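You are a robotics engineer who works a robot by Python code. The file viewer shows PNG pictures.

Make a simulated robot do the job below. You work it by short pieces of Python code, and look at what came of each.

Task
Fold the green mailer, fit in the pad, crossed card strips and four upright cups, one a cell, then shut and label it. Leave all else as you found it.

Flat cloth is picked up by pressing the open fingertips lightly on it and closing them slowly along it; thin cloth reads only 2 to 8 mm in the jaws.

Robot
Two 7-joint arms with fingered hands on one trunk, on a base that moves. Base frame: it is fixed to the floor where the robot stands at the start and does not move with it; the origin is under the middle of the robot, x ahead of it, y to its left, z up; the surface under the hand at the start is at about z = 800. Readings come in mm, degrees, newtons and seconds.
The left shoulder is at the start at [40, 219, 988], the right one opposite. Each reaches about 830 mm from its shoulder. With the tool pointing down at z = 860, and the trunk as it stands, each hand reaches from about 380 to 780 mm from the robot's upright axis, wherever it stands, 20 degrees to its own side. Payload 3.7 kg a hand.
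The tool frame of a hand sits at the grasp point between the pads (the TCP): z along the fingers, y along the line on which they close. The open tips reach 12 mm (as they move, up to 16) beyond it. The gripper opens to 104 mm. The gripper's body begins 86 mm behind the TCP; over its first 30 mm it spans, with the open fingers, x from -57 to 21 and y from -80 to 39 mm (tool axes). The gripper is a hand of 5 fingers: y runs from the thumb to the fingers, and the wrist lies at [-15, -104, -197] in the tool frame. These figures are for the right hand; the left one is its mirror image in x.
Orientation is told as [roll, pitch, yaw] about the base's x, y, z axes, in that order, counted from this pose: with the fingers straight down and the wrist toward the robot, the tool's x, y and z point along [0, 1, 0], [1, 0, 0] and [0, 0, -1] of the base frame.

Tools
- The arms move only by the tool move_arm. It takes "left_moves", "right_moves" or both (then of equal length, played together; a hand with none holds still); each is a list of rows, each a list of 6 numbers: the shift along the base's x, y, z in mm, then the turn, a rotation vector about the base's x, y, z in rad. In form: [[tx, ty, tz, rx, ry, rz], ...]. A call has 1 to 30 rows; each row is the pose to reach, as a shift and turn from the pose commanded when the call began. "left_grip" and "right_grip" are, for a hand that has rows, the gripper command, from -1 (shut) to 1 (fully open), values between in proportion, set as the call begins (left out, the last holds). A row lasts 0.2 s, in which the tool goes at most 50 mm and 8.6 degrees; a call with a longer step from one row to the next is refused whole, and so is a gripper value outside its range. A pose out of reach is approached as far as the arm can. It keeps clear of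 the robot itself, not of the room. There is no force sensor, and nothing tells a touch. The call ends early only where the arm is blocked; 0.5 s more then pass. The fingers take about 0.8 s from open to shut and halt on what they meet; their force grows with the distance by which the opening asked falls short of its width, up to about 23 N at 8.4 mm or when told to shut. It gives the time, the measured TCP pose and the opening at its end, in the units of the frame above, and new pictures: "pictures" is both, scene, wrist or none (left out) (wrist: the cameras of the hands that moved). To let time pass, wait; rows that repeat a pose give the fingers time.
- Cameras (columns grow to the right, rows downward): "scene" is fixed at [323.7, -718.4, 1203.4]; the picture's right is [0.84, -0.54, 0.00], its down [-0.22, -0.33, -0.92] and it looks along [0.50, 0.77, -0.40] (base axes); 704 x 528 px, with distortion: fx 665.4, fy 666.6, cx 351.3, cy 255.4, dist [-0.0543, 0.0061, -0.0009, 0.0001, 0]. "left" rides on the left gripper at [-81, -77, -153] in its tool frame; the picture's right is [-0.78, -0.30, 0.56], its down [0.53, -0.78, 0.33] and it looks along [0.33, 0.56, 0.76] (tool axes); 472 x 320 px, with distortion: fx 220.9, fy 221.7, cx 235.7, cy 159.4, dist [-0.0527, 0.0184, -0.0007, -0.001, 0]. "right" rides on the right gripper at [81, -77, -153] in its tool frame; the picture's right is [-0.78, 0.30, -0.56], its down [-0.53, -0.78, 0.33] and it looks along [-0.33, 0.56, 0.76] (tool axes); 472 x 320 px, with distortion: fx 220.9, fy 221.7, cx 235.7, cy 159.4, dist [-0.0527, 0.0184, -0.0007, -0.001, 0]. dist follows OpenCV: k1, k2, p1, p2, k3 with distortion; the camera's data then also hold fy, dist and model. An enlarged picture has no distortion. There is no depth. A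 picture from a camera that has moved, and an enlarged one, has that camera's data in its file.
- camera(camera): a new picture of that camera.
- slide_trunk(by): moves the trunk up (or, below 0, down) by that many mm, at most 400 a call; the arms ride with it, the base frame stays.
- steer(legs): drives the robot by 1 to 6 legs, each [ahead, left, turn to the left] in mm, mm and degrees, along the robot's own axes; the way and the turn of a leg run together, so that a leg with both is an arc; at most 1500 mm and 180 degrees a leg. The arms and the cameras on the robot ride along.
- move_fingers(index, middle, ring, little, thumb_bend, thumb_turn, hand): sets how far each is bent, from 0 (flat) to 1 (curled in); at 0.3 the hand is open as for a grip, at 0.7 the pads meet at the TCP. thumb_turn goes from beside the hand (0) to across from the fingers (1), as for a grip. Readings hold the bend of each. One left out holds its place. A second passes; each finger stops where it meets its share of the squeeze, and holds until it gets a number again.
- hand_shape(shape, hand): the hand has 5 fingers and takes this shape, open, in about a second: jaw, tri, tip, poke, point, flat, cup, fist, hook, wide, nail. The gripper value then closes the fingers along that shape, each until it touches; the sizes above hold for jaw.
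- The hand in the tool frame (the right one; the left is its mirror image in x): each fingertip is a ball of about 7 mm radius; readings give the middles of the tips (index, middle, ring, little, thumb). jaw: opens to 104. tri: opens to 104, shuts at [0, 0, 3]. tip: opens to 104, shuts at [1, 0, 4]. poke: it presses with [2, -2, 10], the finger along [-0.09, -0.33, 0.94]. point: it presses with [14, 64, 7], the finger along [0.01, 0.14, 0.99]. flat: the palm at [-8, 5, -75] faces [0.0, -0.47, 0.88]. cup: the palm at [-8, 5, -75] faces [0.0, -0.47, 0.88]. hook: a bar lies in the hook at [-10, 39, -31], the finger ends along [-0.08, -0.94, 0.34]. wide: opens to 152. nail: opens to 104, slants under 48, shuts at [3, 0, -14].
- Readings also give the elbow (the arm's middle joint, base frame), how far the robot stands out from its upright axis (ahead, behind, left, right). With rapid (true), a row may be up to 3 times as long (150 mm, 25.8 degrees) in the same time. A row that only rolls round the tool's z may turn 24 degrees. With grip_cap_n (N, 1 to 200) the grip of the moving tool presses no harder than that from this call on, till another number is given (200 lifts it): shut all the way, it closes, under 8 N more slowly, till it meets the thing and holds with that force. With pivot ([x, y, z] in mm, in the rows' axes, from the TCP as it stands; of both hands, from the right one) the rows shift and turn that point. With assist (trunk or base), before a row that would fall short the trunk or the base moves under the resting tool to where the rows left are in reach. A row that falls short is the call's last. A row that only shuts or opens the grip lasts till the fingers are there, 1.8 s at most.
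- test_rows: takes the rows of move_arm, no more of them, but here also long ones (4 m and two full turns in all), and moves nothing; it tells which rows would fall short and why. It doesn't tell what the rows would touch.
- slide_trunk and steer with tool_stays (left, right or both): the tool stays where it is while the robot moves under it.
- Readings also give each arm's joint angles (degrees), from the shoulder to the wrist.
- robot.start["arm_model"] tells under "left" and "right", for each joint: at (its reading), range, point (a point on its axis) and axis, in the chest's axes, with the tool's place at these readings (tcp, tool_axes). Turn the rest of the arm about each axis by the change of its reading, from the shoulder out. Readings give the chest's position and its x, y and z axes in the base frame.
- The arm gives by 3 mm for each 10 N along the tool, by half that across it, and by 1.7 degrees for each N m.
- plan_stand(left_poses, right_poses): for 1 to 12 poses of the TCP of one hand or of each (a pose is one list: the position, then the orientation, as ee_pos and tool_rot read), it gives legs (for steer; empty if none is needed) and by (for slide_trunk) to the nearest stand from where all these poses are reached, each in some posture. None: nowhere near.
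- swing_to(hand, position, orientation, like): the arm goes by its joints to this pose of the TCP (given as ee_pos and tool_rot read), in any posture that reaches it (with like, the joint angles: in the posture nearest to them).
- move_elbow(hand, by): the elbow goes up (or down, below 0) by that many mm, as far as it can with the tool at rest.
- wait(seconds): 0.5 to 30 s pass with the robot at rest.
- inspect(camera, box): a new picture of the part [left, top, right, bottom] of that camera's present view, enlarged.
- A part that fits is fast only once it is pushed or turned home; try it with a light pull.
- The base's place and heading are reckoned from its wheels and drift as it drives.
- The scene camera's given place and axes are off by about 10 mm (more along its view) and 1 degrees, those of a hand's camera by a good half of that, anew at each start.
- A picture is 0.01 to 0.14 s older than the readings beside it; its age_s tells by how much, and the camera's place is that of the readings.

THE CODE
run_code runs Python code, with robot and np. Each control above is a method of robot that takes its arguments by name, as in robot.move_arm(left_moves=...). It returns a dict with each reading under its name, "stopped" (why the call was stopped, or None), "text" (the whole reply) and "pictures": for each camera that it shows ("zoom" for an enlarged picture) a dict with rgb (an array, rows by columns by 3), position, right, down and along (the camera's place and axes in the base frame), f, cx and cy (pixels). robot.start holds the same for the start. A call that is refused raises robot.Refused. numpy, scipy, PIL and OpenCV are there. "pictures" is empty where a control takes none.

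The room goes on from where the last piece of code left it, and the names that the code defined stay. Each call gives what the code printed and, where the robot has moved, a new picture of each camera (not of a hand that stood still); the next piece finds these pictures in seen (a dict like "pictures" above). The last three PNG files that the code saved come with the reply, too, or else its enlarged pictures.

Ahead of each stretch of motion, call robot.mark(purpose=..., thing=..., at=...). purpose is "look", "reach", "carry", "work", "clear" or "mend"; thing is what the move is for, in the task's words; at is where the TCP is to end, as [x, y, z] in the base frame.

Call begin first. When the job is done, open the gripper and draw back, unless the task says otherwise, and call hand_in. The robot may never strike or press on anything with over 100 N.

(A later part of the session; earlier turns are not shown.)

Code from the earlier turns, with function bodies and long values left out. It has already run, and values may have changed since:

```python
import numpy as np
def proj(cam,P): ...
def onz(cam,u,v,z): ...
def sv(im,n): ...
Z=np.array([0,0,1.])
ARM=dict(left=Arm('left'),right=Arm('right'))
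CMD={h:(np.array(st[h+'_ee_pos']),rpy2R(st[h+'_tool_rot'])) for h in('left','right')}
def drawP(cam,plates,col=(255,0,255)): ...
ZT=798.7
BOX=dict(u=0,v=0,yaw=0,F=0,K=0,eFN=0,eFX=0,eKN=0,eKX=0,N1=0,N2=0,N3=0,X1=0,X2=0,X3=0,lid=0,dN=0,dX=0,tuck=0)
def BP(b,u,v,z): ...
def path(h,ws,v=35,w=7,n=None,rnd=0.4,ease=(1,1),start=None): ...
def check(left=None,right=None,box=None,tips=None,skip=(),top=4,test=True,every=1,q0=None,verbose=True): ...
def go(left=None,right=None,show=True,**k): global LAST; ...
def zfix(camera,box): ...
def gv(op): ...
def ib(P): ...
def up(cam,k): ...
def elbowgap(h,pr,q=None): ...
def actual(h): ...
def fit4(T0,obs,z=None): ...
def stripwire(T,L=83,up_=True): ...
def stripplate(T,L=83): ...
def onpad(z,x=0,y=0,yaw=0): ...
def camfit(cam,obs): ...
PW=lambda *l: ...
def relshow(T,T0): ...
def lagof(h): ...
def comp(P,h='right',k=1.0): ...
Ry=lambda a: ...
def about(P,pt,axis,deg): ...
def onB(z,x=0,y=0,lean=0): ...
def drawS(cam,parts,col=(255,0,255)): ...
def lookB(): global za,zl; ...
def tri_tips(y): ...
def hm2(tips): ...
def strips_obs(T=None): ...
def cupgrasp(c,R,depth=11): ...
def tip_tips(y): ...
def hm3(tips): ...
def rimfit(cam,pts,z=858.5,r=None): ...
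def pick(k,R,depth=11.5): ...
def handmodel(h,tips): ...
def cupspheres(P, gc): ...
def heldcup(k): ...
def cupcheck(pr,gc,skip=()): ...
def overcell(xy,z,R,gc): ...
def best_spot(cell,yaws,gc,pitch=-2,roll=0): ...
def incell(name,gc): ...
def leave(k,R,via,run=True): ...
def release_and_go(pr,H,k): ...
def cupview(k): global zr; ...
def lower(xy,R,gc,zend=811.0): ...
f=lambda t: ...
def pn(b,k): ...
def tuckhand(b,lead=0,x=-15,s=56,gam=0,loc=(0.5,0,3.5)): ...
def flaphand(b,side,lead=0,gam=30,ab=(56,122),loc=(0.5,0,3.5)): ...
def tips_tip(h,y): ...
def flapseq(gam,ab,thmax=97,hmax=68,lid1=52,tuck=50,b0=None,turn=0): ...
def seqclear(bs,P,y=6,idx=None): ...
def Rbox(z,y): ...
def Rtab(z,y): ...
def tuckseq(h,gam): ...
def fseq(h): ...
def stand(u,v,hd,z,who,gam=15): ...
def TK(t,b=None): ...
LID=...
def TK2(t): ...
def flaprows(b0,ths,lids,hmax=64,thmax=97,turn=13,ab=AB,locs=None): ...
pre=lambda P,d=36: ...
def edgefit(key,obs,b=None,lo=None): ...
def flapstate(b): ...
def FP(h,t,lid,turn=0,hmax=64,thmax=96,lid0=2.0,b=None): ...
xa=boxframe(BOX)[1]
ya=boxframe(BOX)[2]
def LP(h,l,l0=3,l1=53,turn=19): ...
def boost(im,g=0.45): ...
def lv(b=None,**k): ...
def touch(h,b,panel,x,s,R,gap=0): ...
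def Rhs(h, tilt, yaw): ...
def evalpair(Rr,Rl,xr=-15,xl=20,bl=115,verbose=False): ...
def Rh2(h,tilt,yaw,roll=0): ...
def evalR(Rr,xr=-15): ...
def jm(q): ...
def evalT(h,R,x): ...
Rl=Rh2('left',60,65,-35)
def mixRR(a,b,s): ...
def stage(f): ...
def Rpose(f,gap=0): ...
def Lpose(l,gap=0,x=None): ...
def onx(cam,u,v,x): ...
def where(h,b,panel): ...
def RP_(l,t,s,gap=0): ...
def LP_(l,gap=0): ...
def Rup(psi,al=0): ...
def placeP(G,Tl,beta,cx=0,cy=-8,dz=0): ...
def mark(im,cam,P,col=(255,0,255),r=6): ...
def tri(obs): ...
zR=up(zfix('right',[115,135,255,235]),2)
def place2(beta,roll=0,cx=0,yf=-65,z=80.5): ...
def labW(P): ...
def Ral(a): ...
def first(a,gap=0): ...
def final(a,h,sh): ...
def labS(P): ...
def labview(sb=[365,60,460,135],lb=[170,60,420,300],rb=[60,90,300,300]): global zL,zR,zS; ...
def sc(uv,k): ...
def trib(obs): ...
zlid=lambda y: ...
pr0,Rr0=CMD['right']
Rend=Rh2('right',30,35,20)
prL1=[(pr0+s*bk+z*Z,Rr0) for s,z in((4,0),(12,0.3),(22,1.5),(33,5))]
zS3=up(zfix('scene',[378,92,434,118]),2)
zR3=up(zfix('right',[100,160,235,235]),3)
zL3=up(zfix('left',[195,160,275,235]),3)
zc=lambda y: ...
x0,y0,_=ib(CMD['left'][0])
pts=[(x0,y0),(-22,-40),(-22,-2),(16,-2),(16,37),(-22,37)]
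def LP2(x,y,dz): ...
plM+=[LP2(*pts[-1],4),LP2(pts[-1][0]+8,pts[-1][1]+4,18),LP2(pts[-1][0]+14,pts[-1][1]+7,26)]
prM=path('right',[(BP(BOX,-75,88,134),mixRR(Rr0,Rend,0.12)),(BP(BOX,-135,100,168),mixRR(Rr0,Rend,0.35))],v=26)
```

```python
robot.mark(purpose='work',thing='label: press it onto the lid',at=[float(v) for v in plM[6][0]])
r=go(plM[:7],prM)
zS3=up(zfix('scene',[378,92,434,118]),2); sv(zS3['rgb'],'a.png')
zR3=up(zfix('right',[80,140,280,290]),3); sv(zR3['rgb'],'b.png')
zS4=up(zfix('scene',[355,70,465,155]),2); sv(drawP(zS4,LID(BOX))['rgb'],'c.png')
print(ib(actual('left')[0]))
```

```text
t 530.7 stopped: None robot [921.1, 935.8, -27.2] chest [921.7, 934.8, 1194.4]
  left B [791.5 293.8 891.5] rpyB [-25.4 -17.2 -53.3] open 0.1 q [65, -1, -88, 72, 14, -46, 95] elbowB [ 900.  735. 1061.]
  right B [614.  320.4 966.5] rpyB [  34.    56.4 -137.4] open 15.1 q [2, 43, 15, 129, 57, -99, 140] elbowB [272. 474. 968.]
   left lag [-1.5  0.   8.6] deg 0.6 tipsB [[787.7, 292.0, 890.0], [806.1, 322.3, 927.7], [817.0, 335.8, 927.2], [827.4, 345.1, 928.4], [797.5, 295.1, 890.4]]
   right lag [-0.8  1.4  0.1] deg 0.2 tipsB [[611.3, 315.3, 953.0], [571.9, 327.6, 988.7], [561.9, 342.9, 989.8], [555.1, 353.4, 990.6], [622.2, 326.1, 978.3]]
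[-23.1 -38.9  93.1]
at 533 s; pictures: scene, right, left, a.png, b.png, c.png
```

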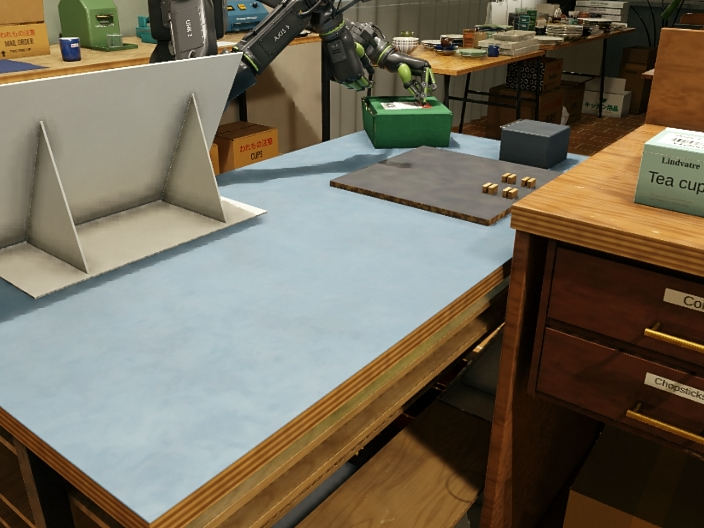

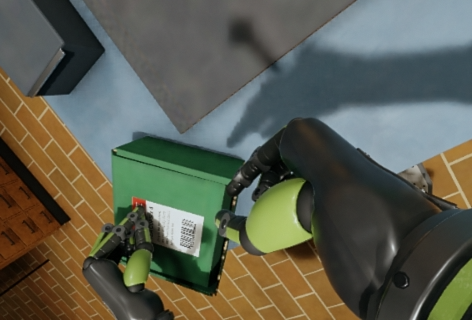

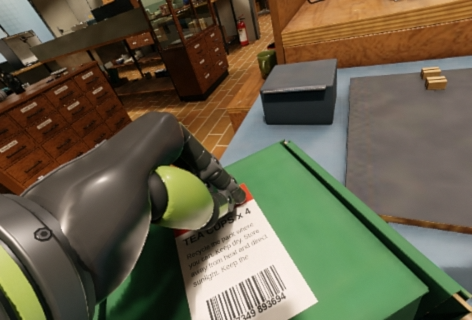

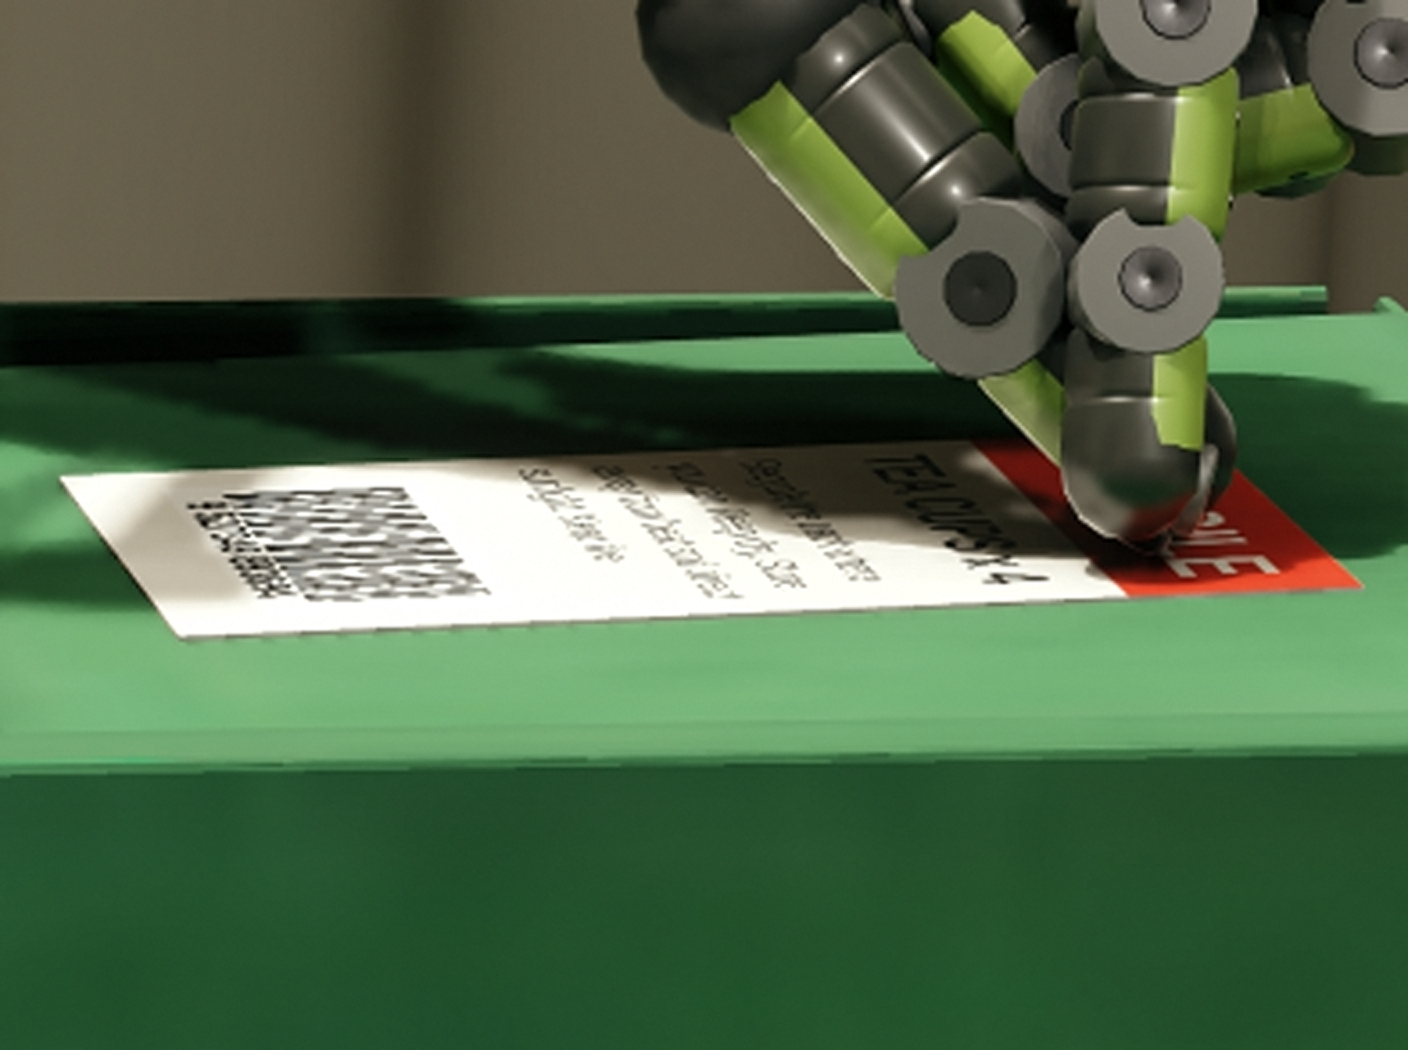

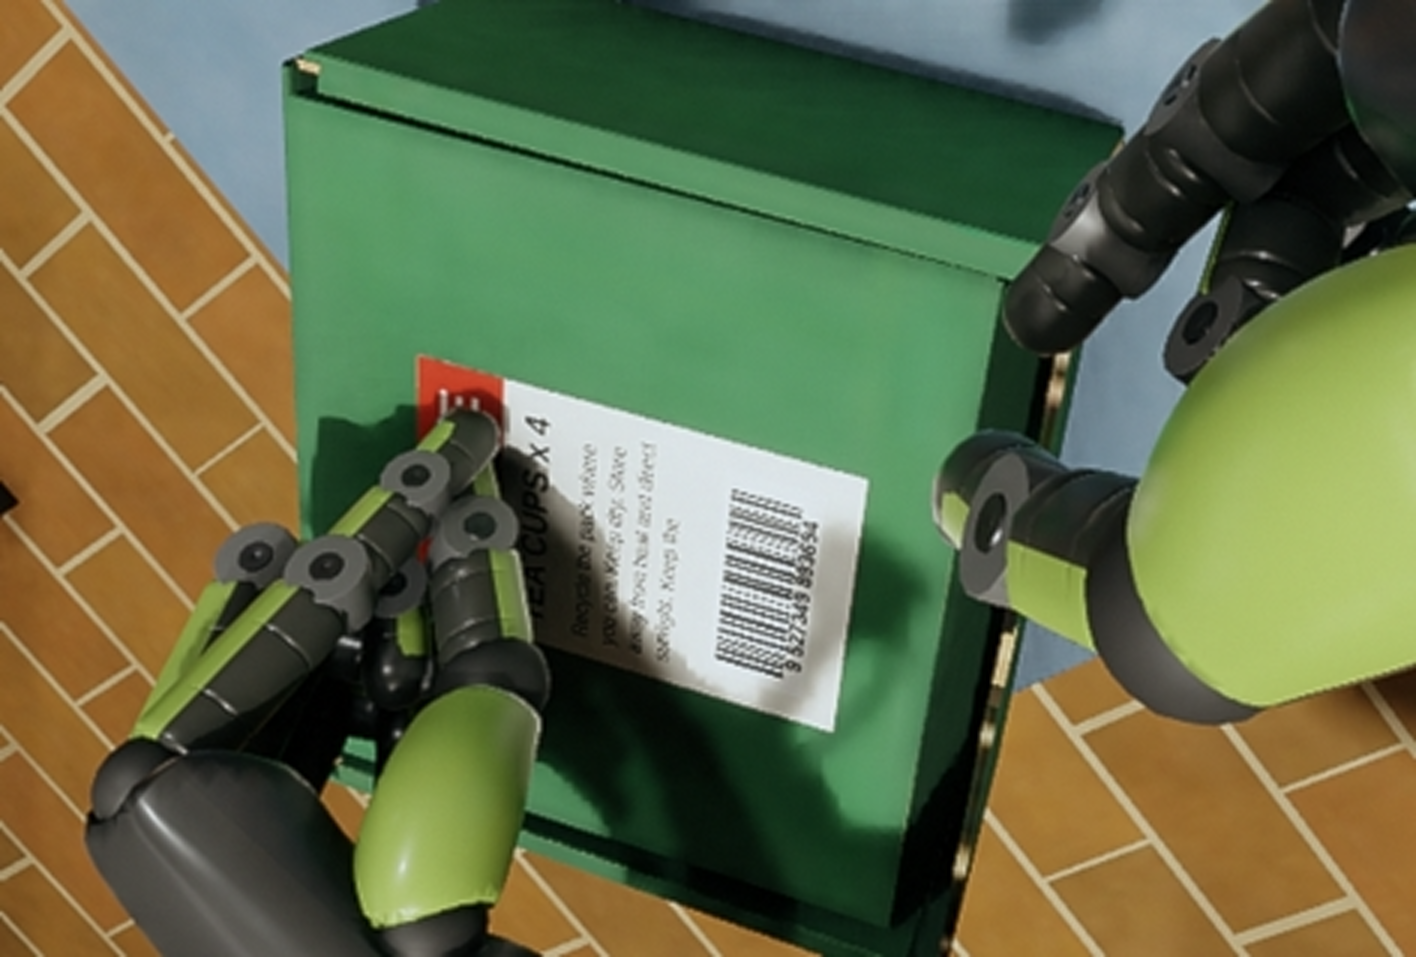

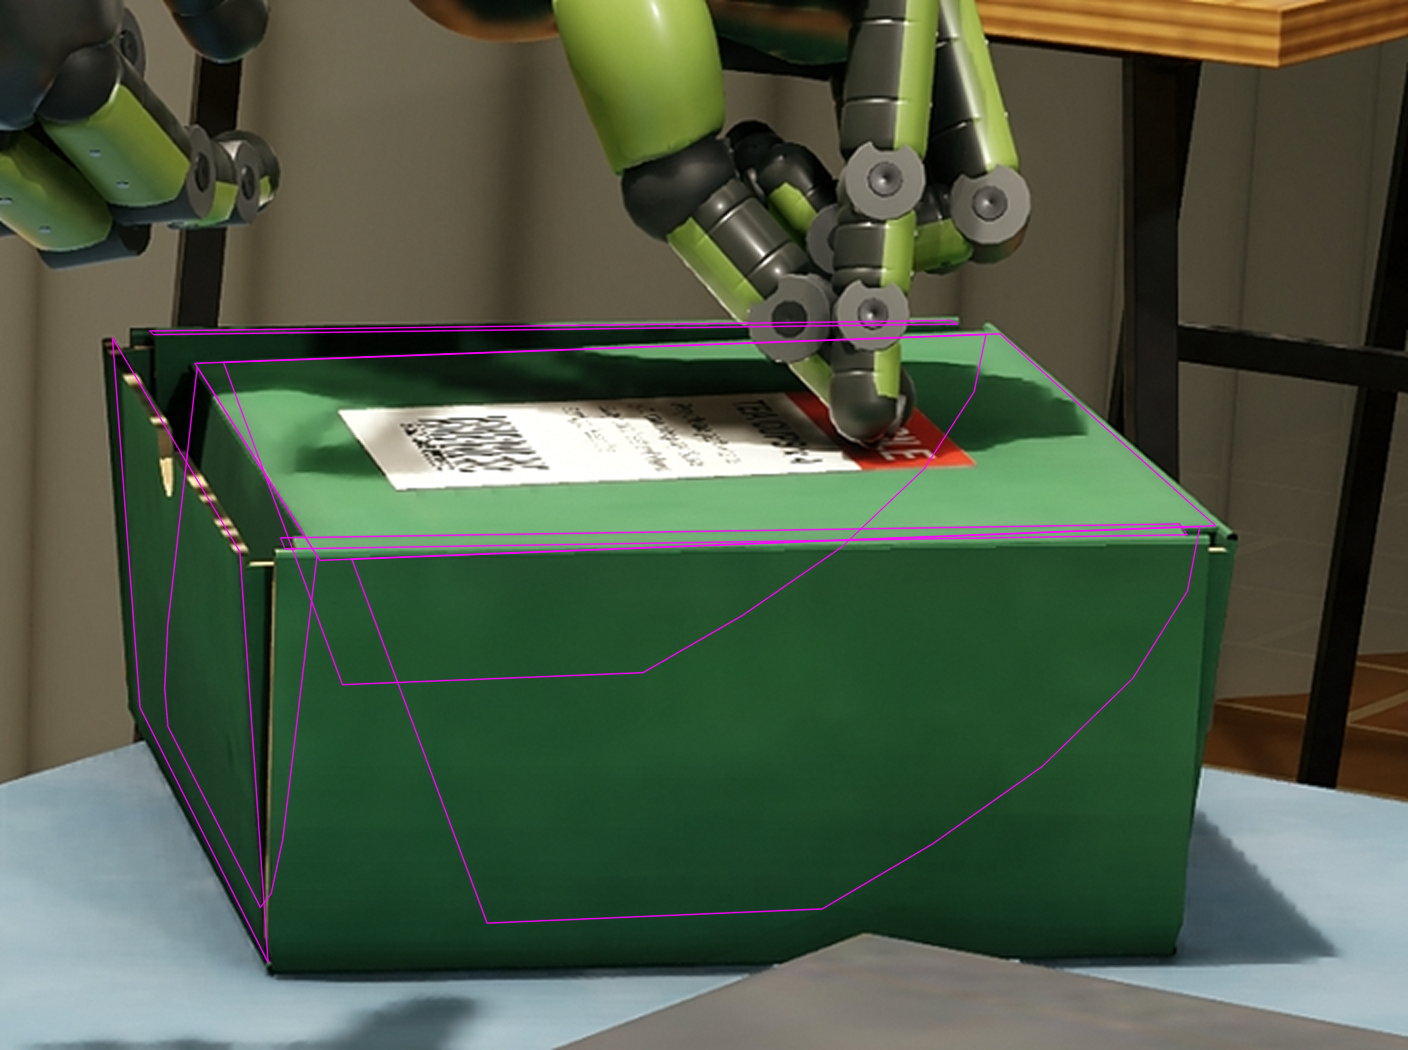

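```python
plN=[]
for (xa_,ya_),(xb,yb) in zip(pts[1:],pts[2:]):
    plN+=[LP2(xa_,ya_,4),LP2(xa_+0.65*(xb-xa_),ya_+0.65*(yb-ya_),7),LP2(xb,yb,2.5),LP2(xb,yb,-5),LP2(xb,yb,-6.5)]
robot.mark(purpose='work',thing='label: press it onto the lid',at=[float(v) for v in plN[-1][0]])
r=go(plN,None)
zS3=up(zfix('scene',[378,92,434,118]),2); sv(zS3['rgb'],'a.png')
zR3=up(zfix('right',[80,140,280,290]),3); sv(zR3['rgb'],'b.png')
zS4=up(zfix('scene',[355,70,465,155]),2); sv(drawP(zS4,LID(BOX))['rgb'],'c.png')
print(ib(actual('left')[0]))
```

```text
t 537.7 stopped: None robot [921.2, 935.7, -27.2] chest [922.0, 934.8, 1194.8]
  left B [740.3 351.2 889.2] rpyB [-25.4 -17.  -53.1] open 0.1 q [61, 4, -90, 90, 6, -60, 100] elbowB [ 910.  762. 1042.]
   left lag [-0.2  1.1  5.8] deg 0.4 tipsB [[736.5, 349.4, 887.7], [754.9, 379.7, 925.5], [765.7, 393.2, 925.0], [776.1, 402.5, 926.2], [745.9, 353.7, 886.8]]
[-21.4  38.   90.8]
at 540 s; pictures: scene, left, a.png, b.png, c.png
```

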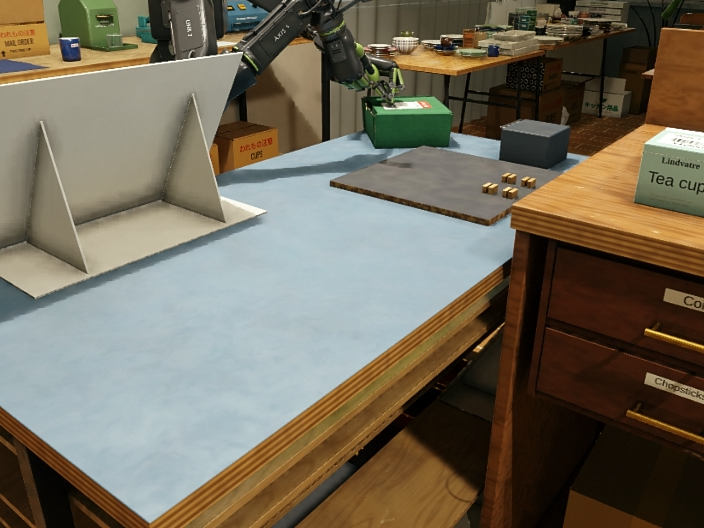

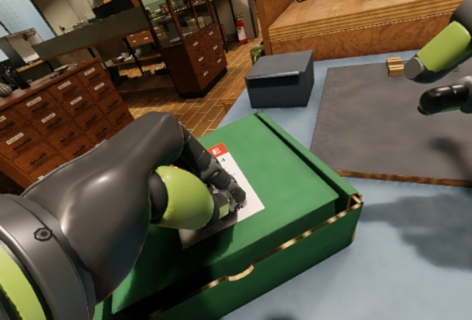

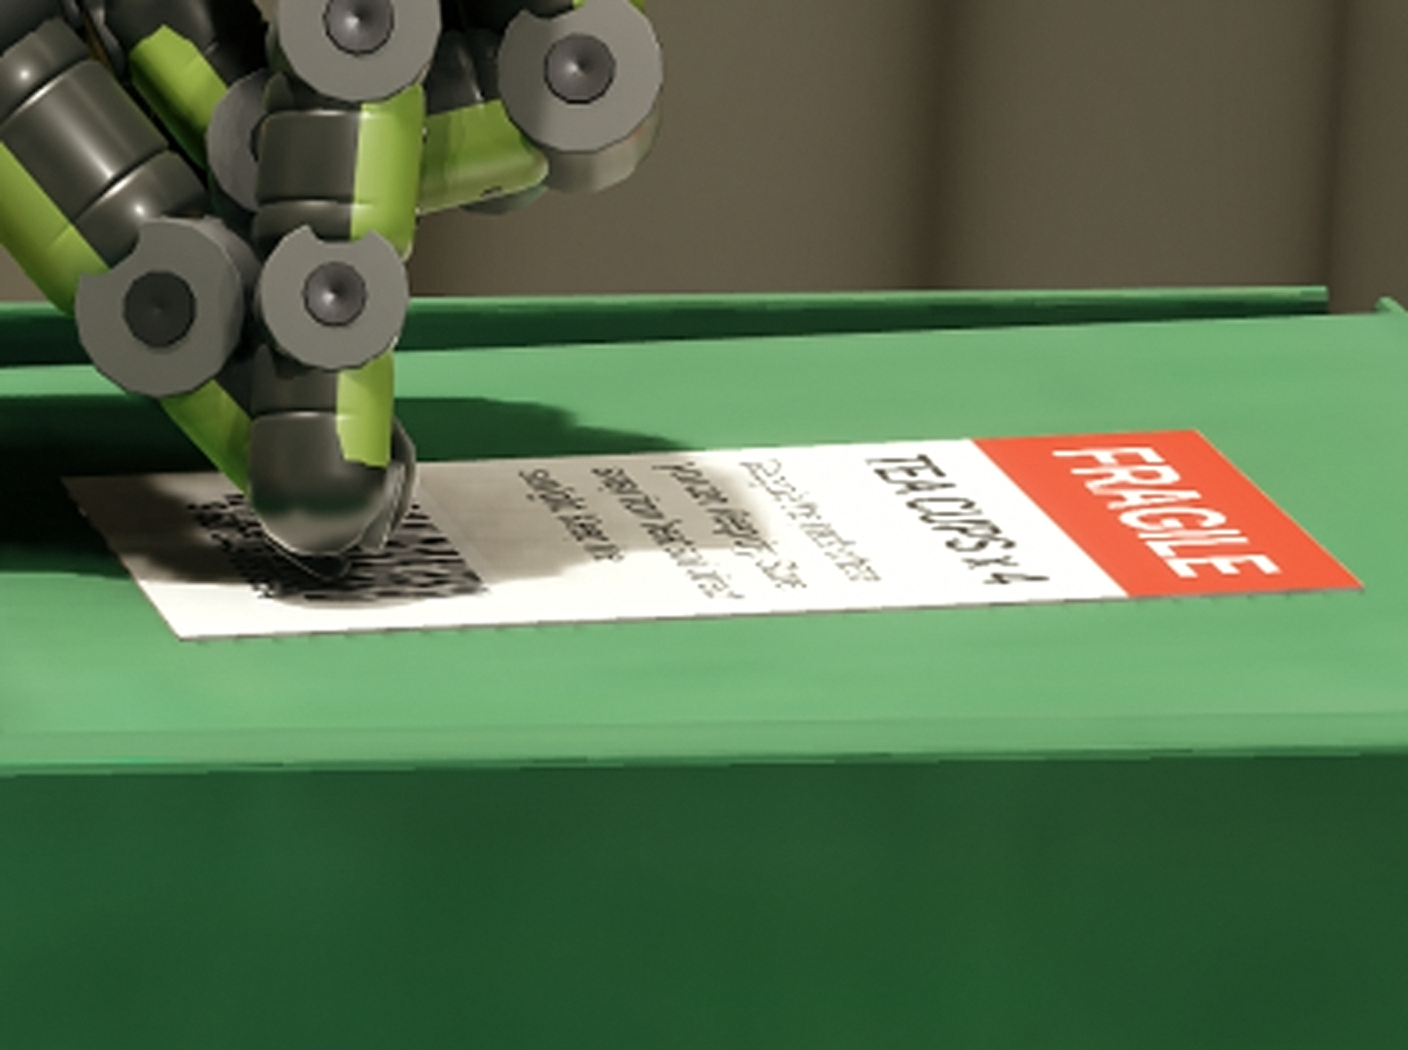

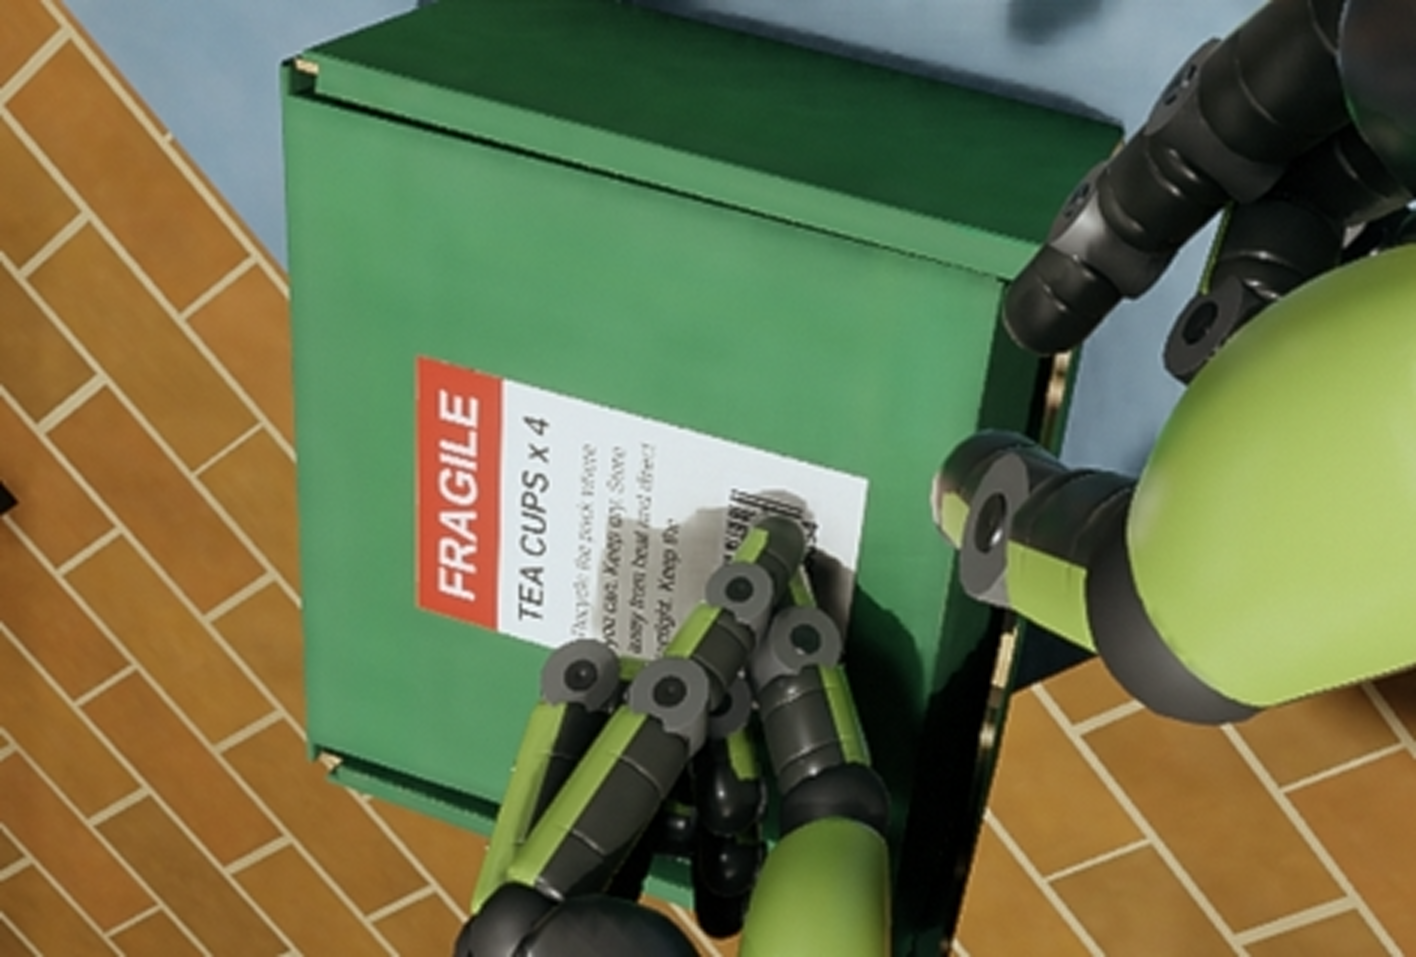

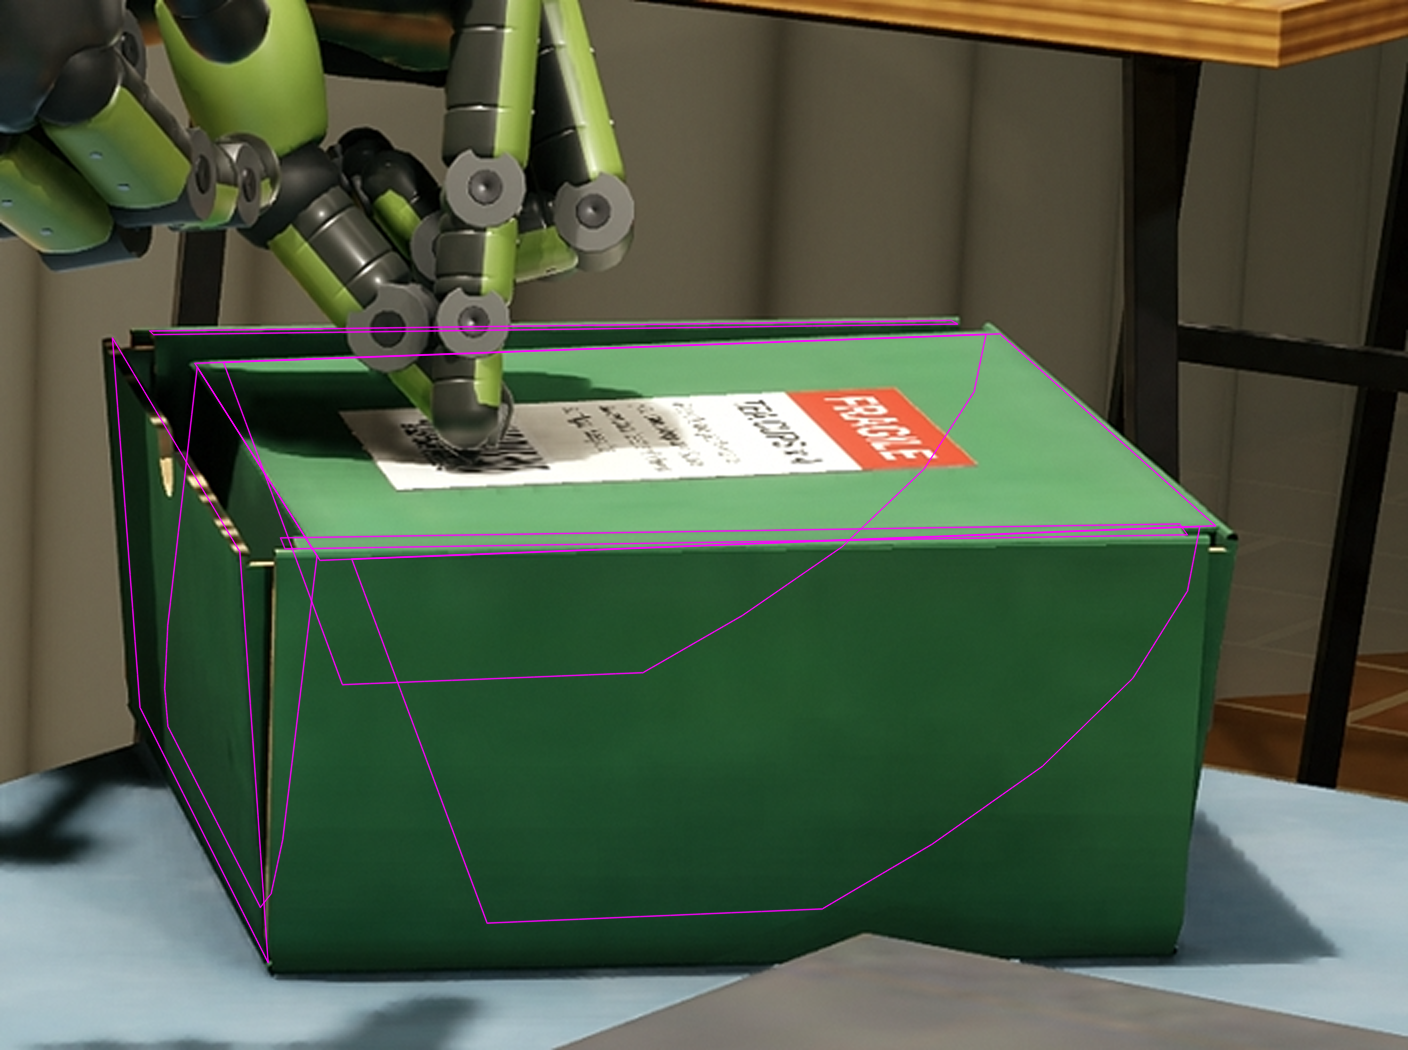

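```python
p0=CMD['left'][0]
plO1=[(p0+z*Z+a*xa+b*ya,Rl) for z,a,b in((13,0,0),(30,5,3),(42,12,7))]
plO2=path('left',[(BP(BOX,55,80,175),Rl),(BP(BOX,130,115,215),Rl)],start=plO1[-1],ease=(1,1),v=36)
pr0_,Rr1=CMD['right']
prO2=path('right',[(BP(BOX,-185,112,210),mixRR(Rr0,Rend,0.55))],n=len(plO2))
TO={h:tips_tip(h,59) for h in ARM}
_=check(plO1+plO2,[CMD['right']]*3+prO2,BOX,top=3)
_=check(plO2,prO2,BOX,tips=TO,top=4,test=False); print(elbowgap('right',prO2))
```

```text
10 rows; closest: [(10.1, 'l:thumb_tip', 'lid', 0), (11.5, 'l:index_tip', 'lid', 0), (12.9, 'l:thumb', 'lid', 0)]
  arm: [(88.2, 'r:upper', 'stand', 6), (91.2, 'r:fore', 'stand', 6), (101.1, 'l:cam', 'r:thumb', 0)]
   left q [70, 32, -81, 133, 22, -76, 98] elbow [1008.  878. 1104.]
   right q [-4, 47, 27, 133, 57, -97, 129] elbow [237. 477. 985.]
   ['every row is in reach']
7 rows; closest: [(31.4, 'l:thumb_tip', 'F', 0), (35.5, 'l:thumb', 'F', 0), (41.5, 'l:thumb_tip', 'lid', 0), (41.7, 'l:thumb_tip', 'tuck', 0)]
  arm: [(88.2, 'r:upper', 'stand', 3), (91.2, 'r:fore', 'stand', 3), (117.5, 'l:cam', 'r:thumb_tip', 0)]
   left q [70, 32, -81, 133, 22, -76, 98] elbow [1008.  878. 1104.]
   right q [-4, 47, 27, 133, 57, -97, 129] elbow [237. 477. 985.]
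[(91, 968), (90, 972), (89, 976), (88, 979), (88, 982), (89, 984), (89, 985)]
at 542 s; pictures: scene
```

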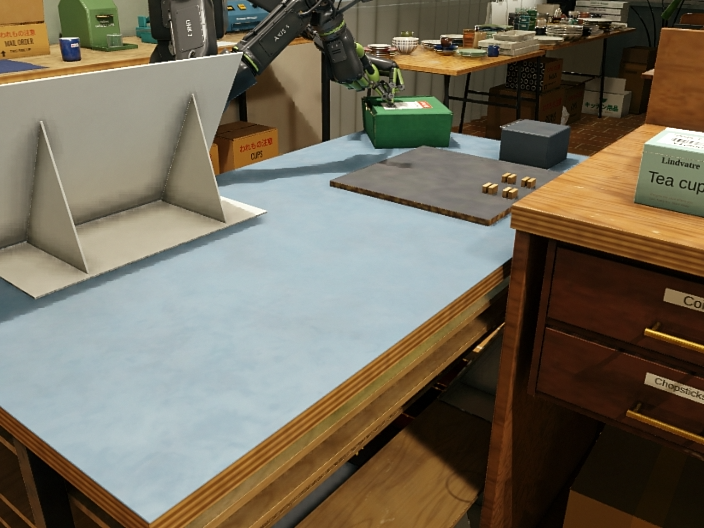

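```python
robot.mark(purpose='clear',thing='labelled green mailer',at=[float(v) for v in plO2[-1][0]])
r=go(plO1,None,show=False)
r=go(plO2,prO2,left_grip=1,right_grip=1)
zS4=up(zfix('scene',[345,60,475,160]),2); sv(zS4['rgb'],'c.png')
cb=BP(BOX,0,0,60)
for h,n in (('left','b.png'),('right','a.png')):
    c=robot.camera(camera=h)['pictures'][h]; u,v=proj(c,cb[None])[0]
    bx=[int(np.clip(u-120,0,232)),int(np.clip(v-90,0,140))]; z=up(zfix(h,[bx[0],bx[1],bx[0]+240,bx[1]+180]),3); sv(z['rgb'],n)
```

```text
t 546.3 stopped: None robot [921.2, 935.7, -27.2] chest [924.2, 935.1, 1196.5]
  left B [ 799.1  507.6 1013.7] rpyB [-25.3 -16.8 -53.3] open 98.0 q [71, 32, -82, 133, 22, -75, 99] elbowB [1011.  879. 1106.]
  right B [ 569.7  293.8 1007.7] rpyB [  45.6   45.1 -125.6] open 99.5 q [-5, 47, 28, 133, 57, -97, 129] elbowB [242. 481. 984.]
   left lag [ 0.7 -3.2  0.3] deg 0.2 tipsB [[831.9, 462.6, 1028.7], [813.9, 535.9, 1050.1], [824.7, 549.4, 1049.6], [835.1, 558.7, 1050.8], [765.3, 551.1, 995.1]]
   right lag [-0.5  0.1 -0.7] deg 0.3 tipsB [[547.2, 260.4, 965.6], [527.9, 304.1, 1029.3], [517.2, 318.8, 1027.2], [509.8, 328.8, 1025.9], [595.8, 328.4, 1049.9]]
at 546 s; pictures: scene, right, left, c.png, b.png, a.png
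```

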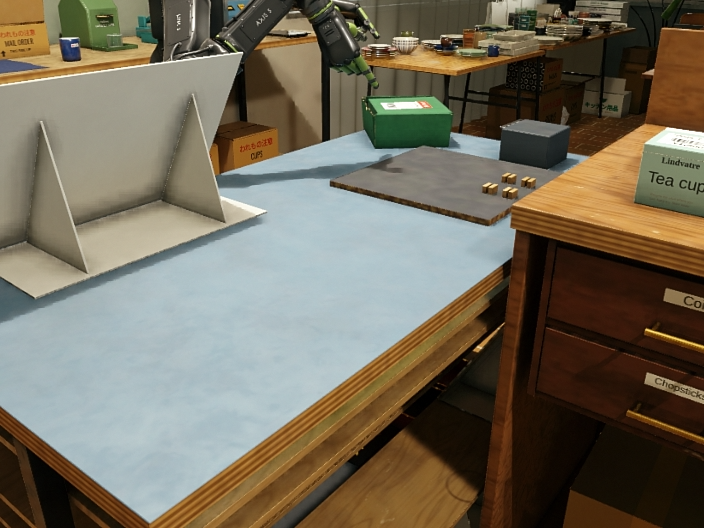

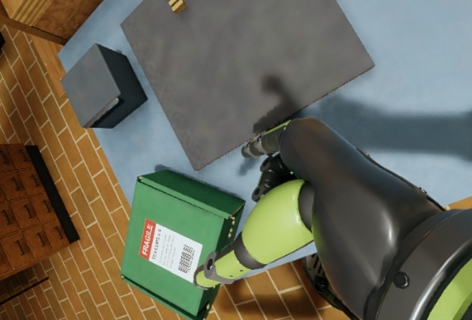

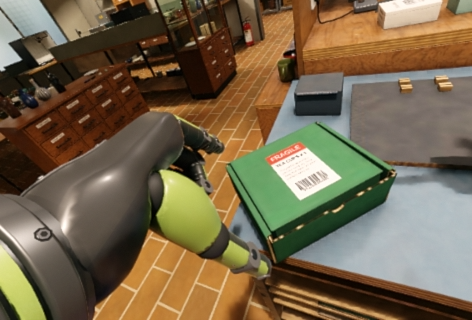

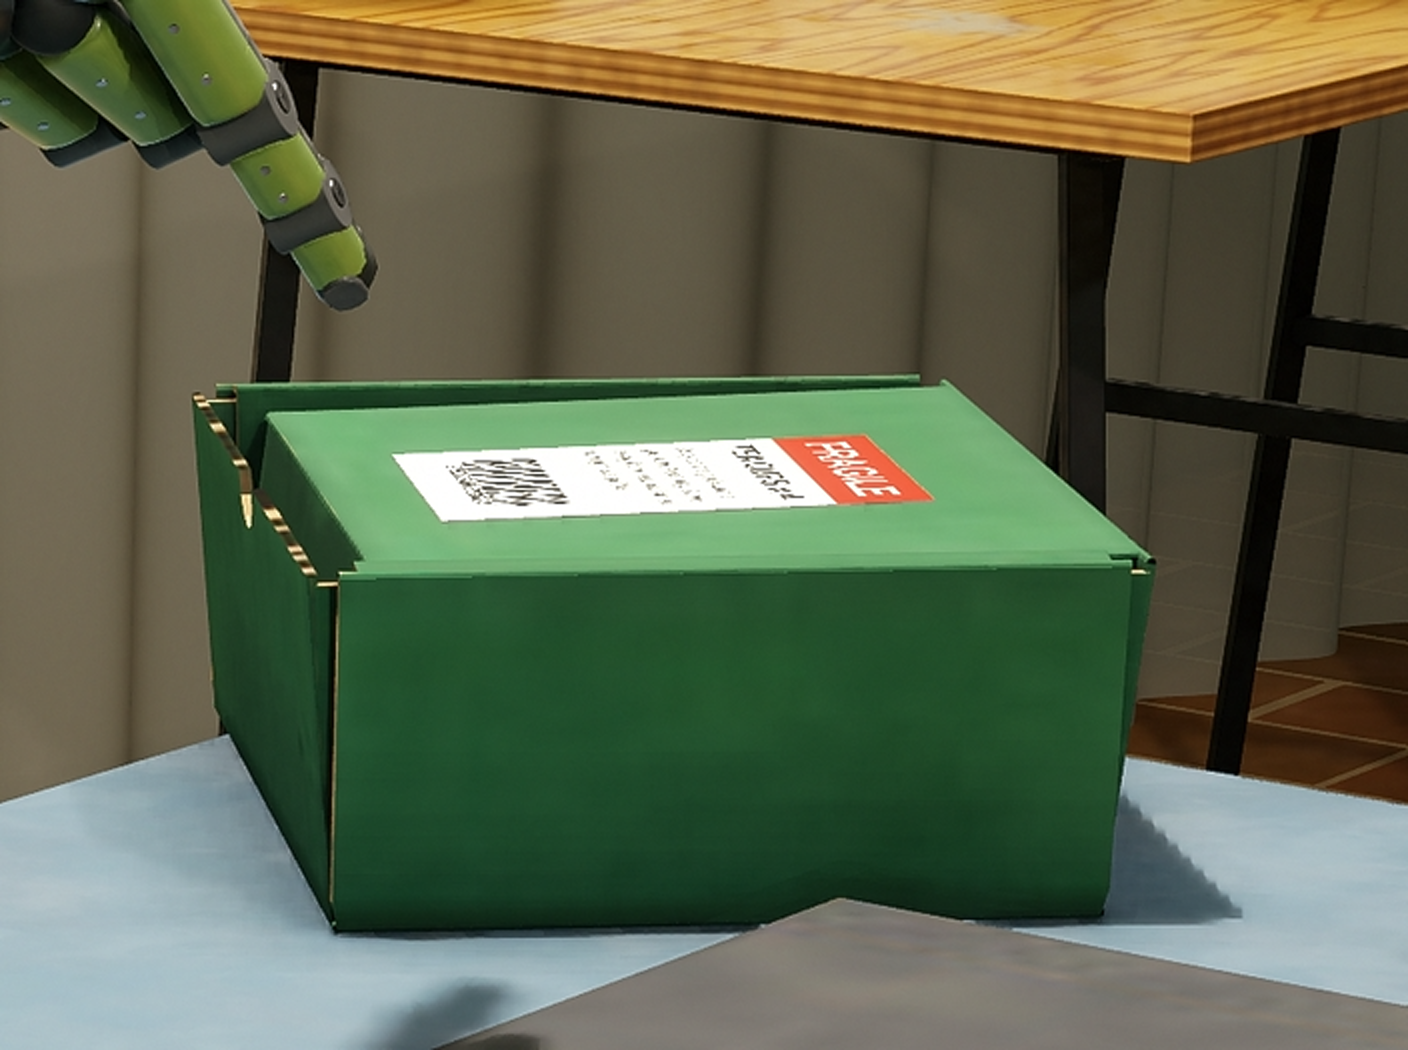

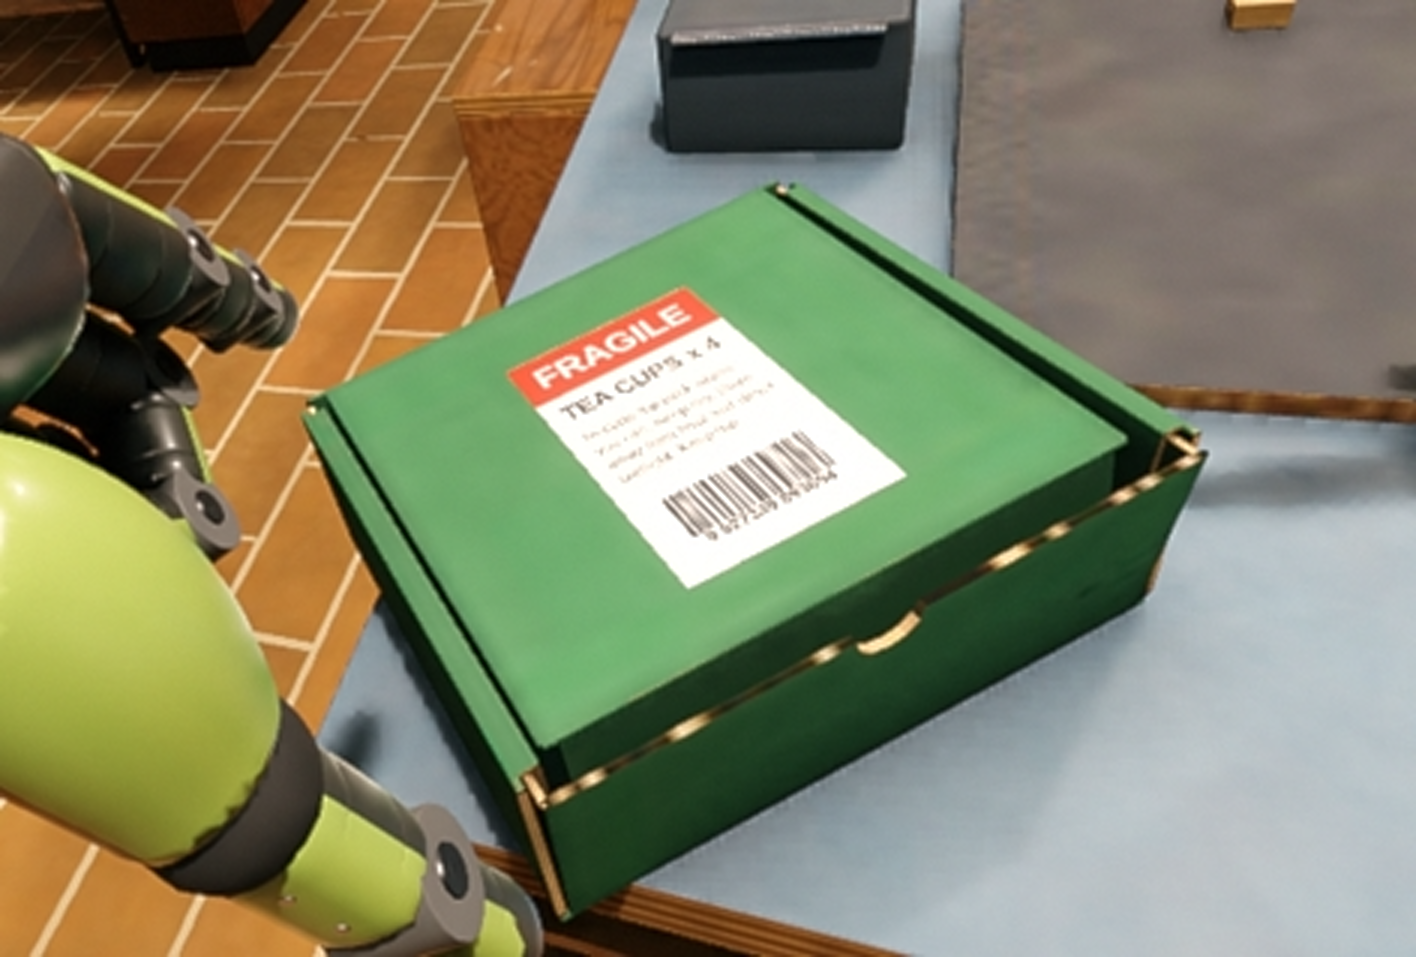

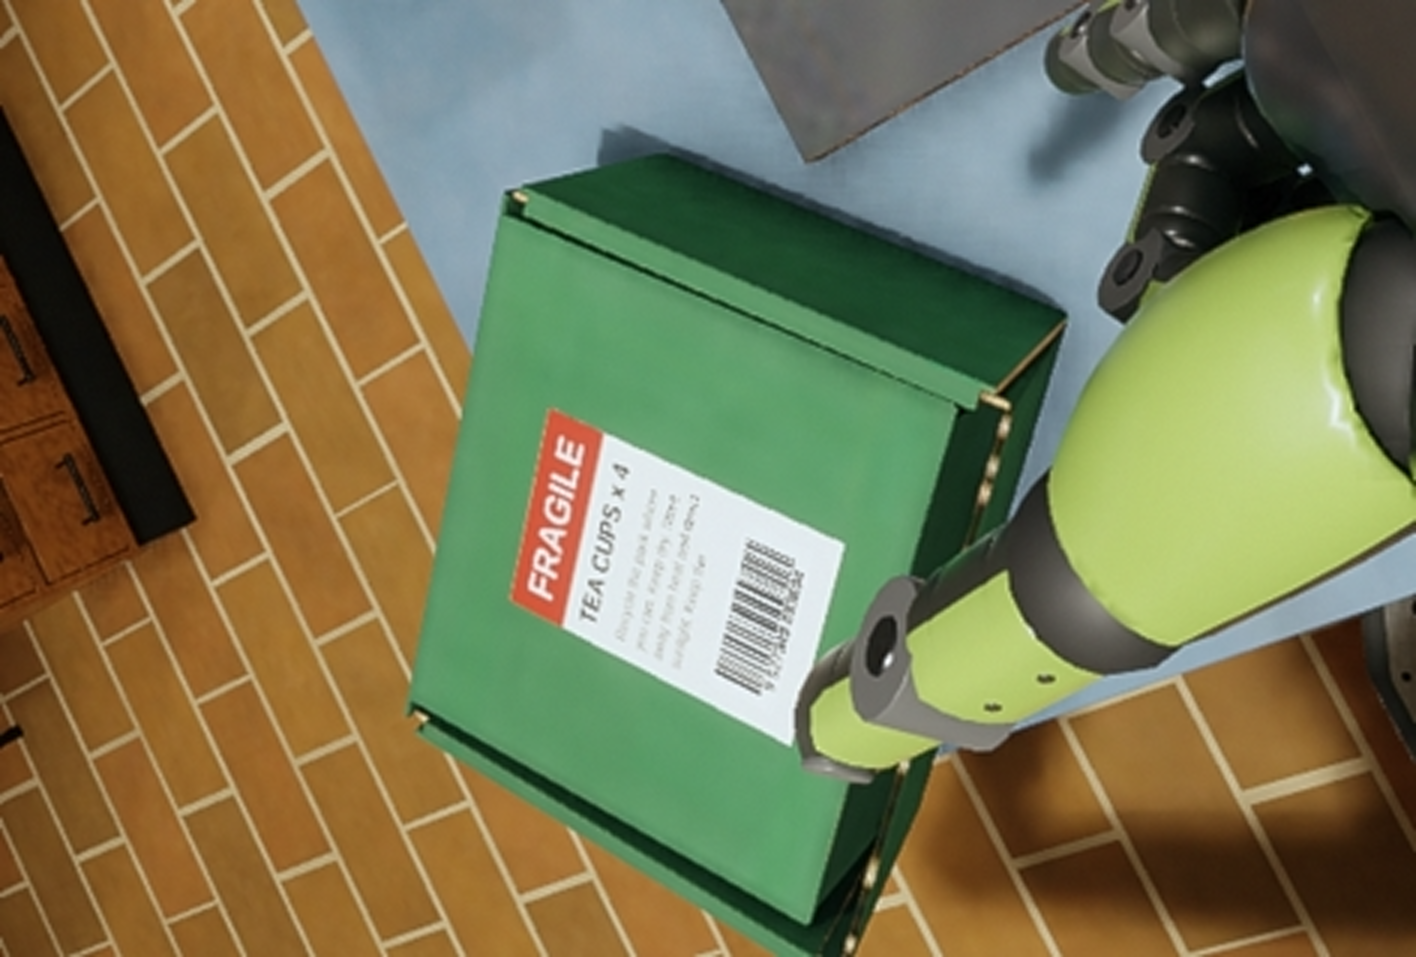

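```python
now=robot.camera(camera='scene')['pictures']['scene']['rgb']; st0=robot.start['pictures']['scene']['rgb']
sv(np.hstack([st0,now]),'a.png')
z5=up(zfix('scene',[345,60,475,160]),2)
print('lid X front',onx(zS4,267,412,96),onx(z5,267,412,96))
sv(np.vstack([zS4['rgb'][330:640],z5['rgb'][330:640]]),'b.png')
```

```text
lid X front [96.4 77.7 75.8] [96.4 77.7 75.8]
at 546 s; pictures: a.png, b.png
```

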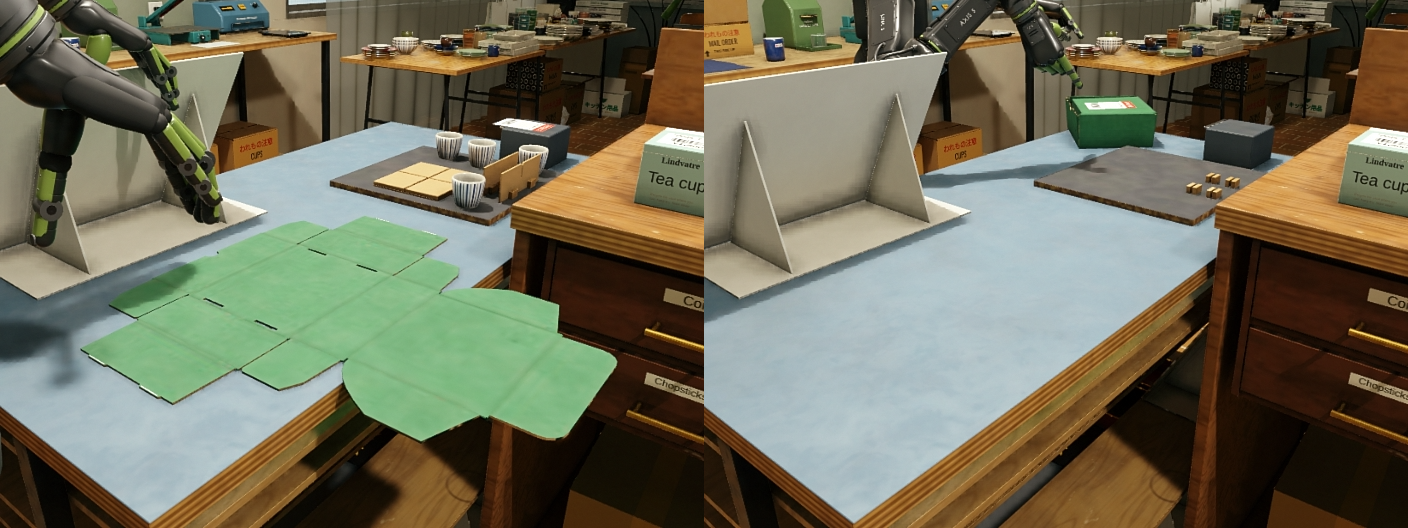

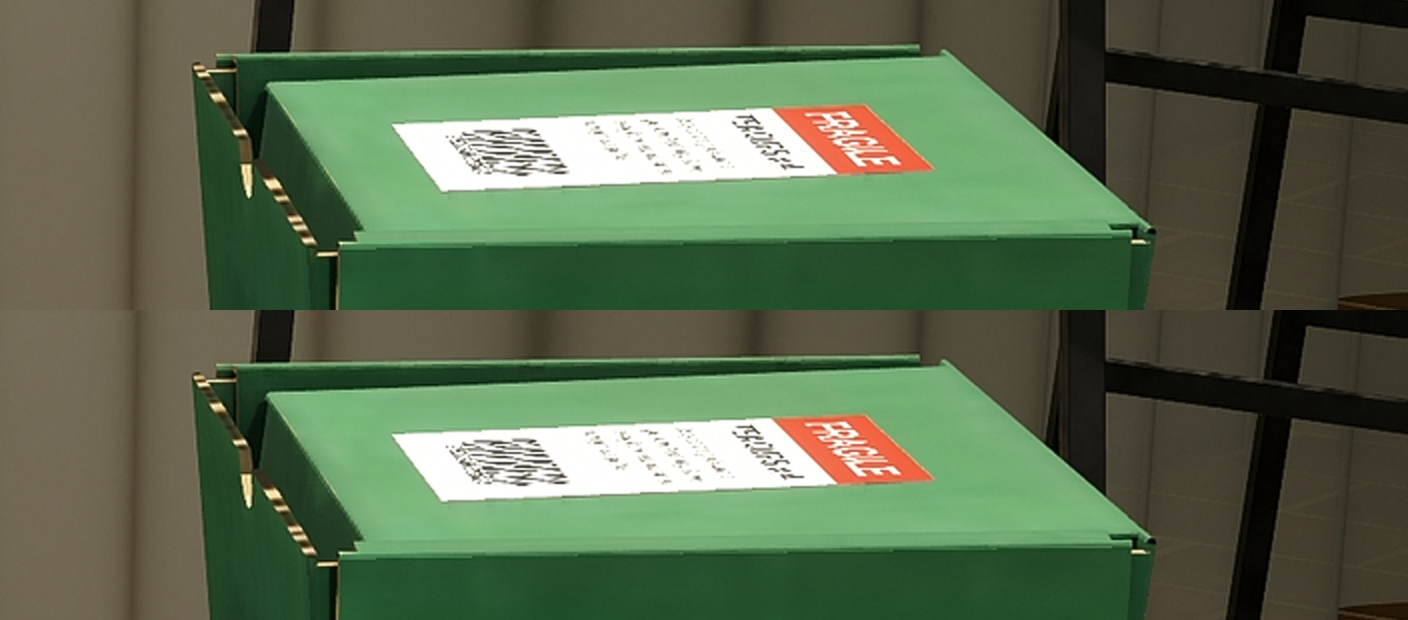

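Request:
hand_in()

```text
Handed in.
```

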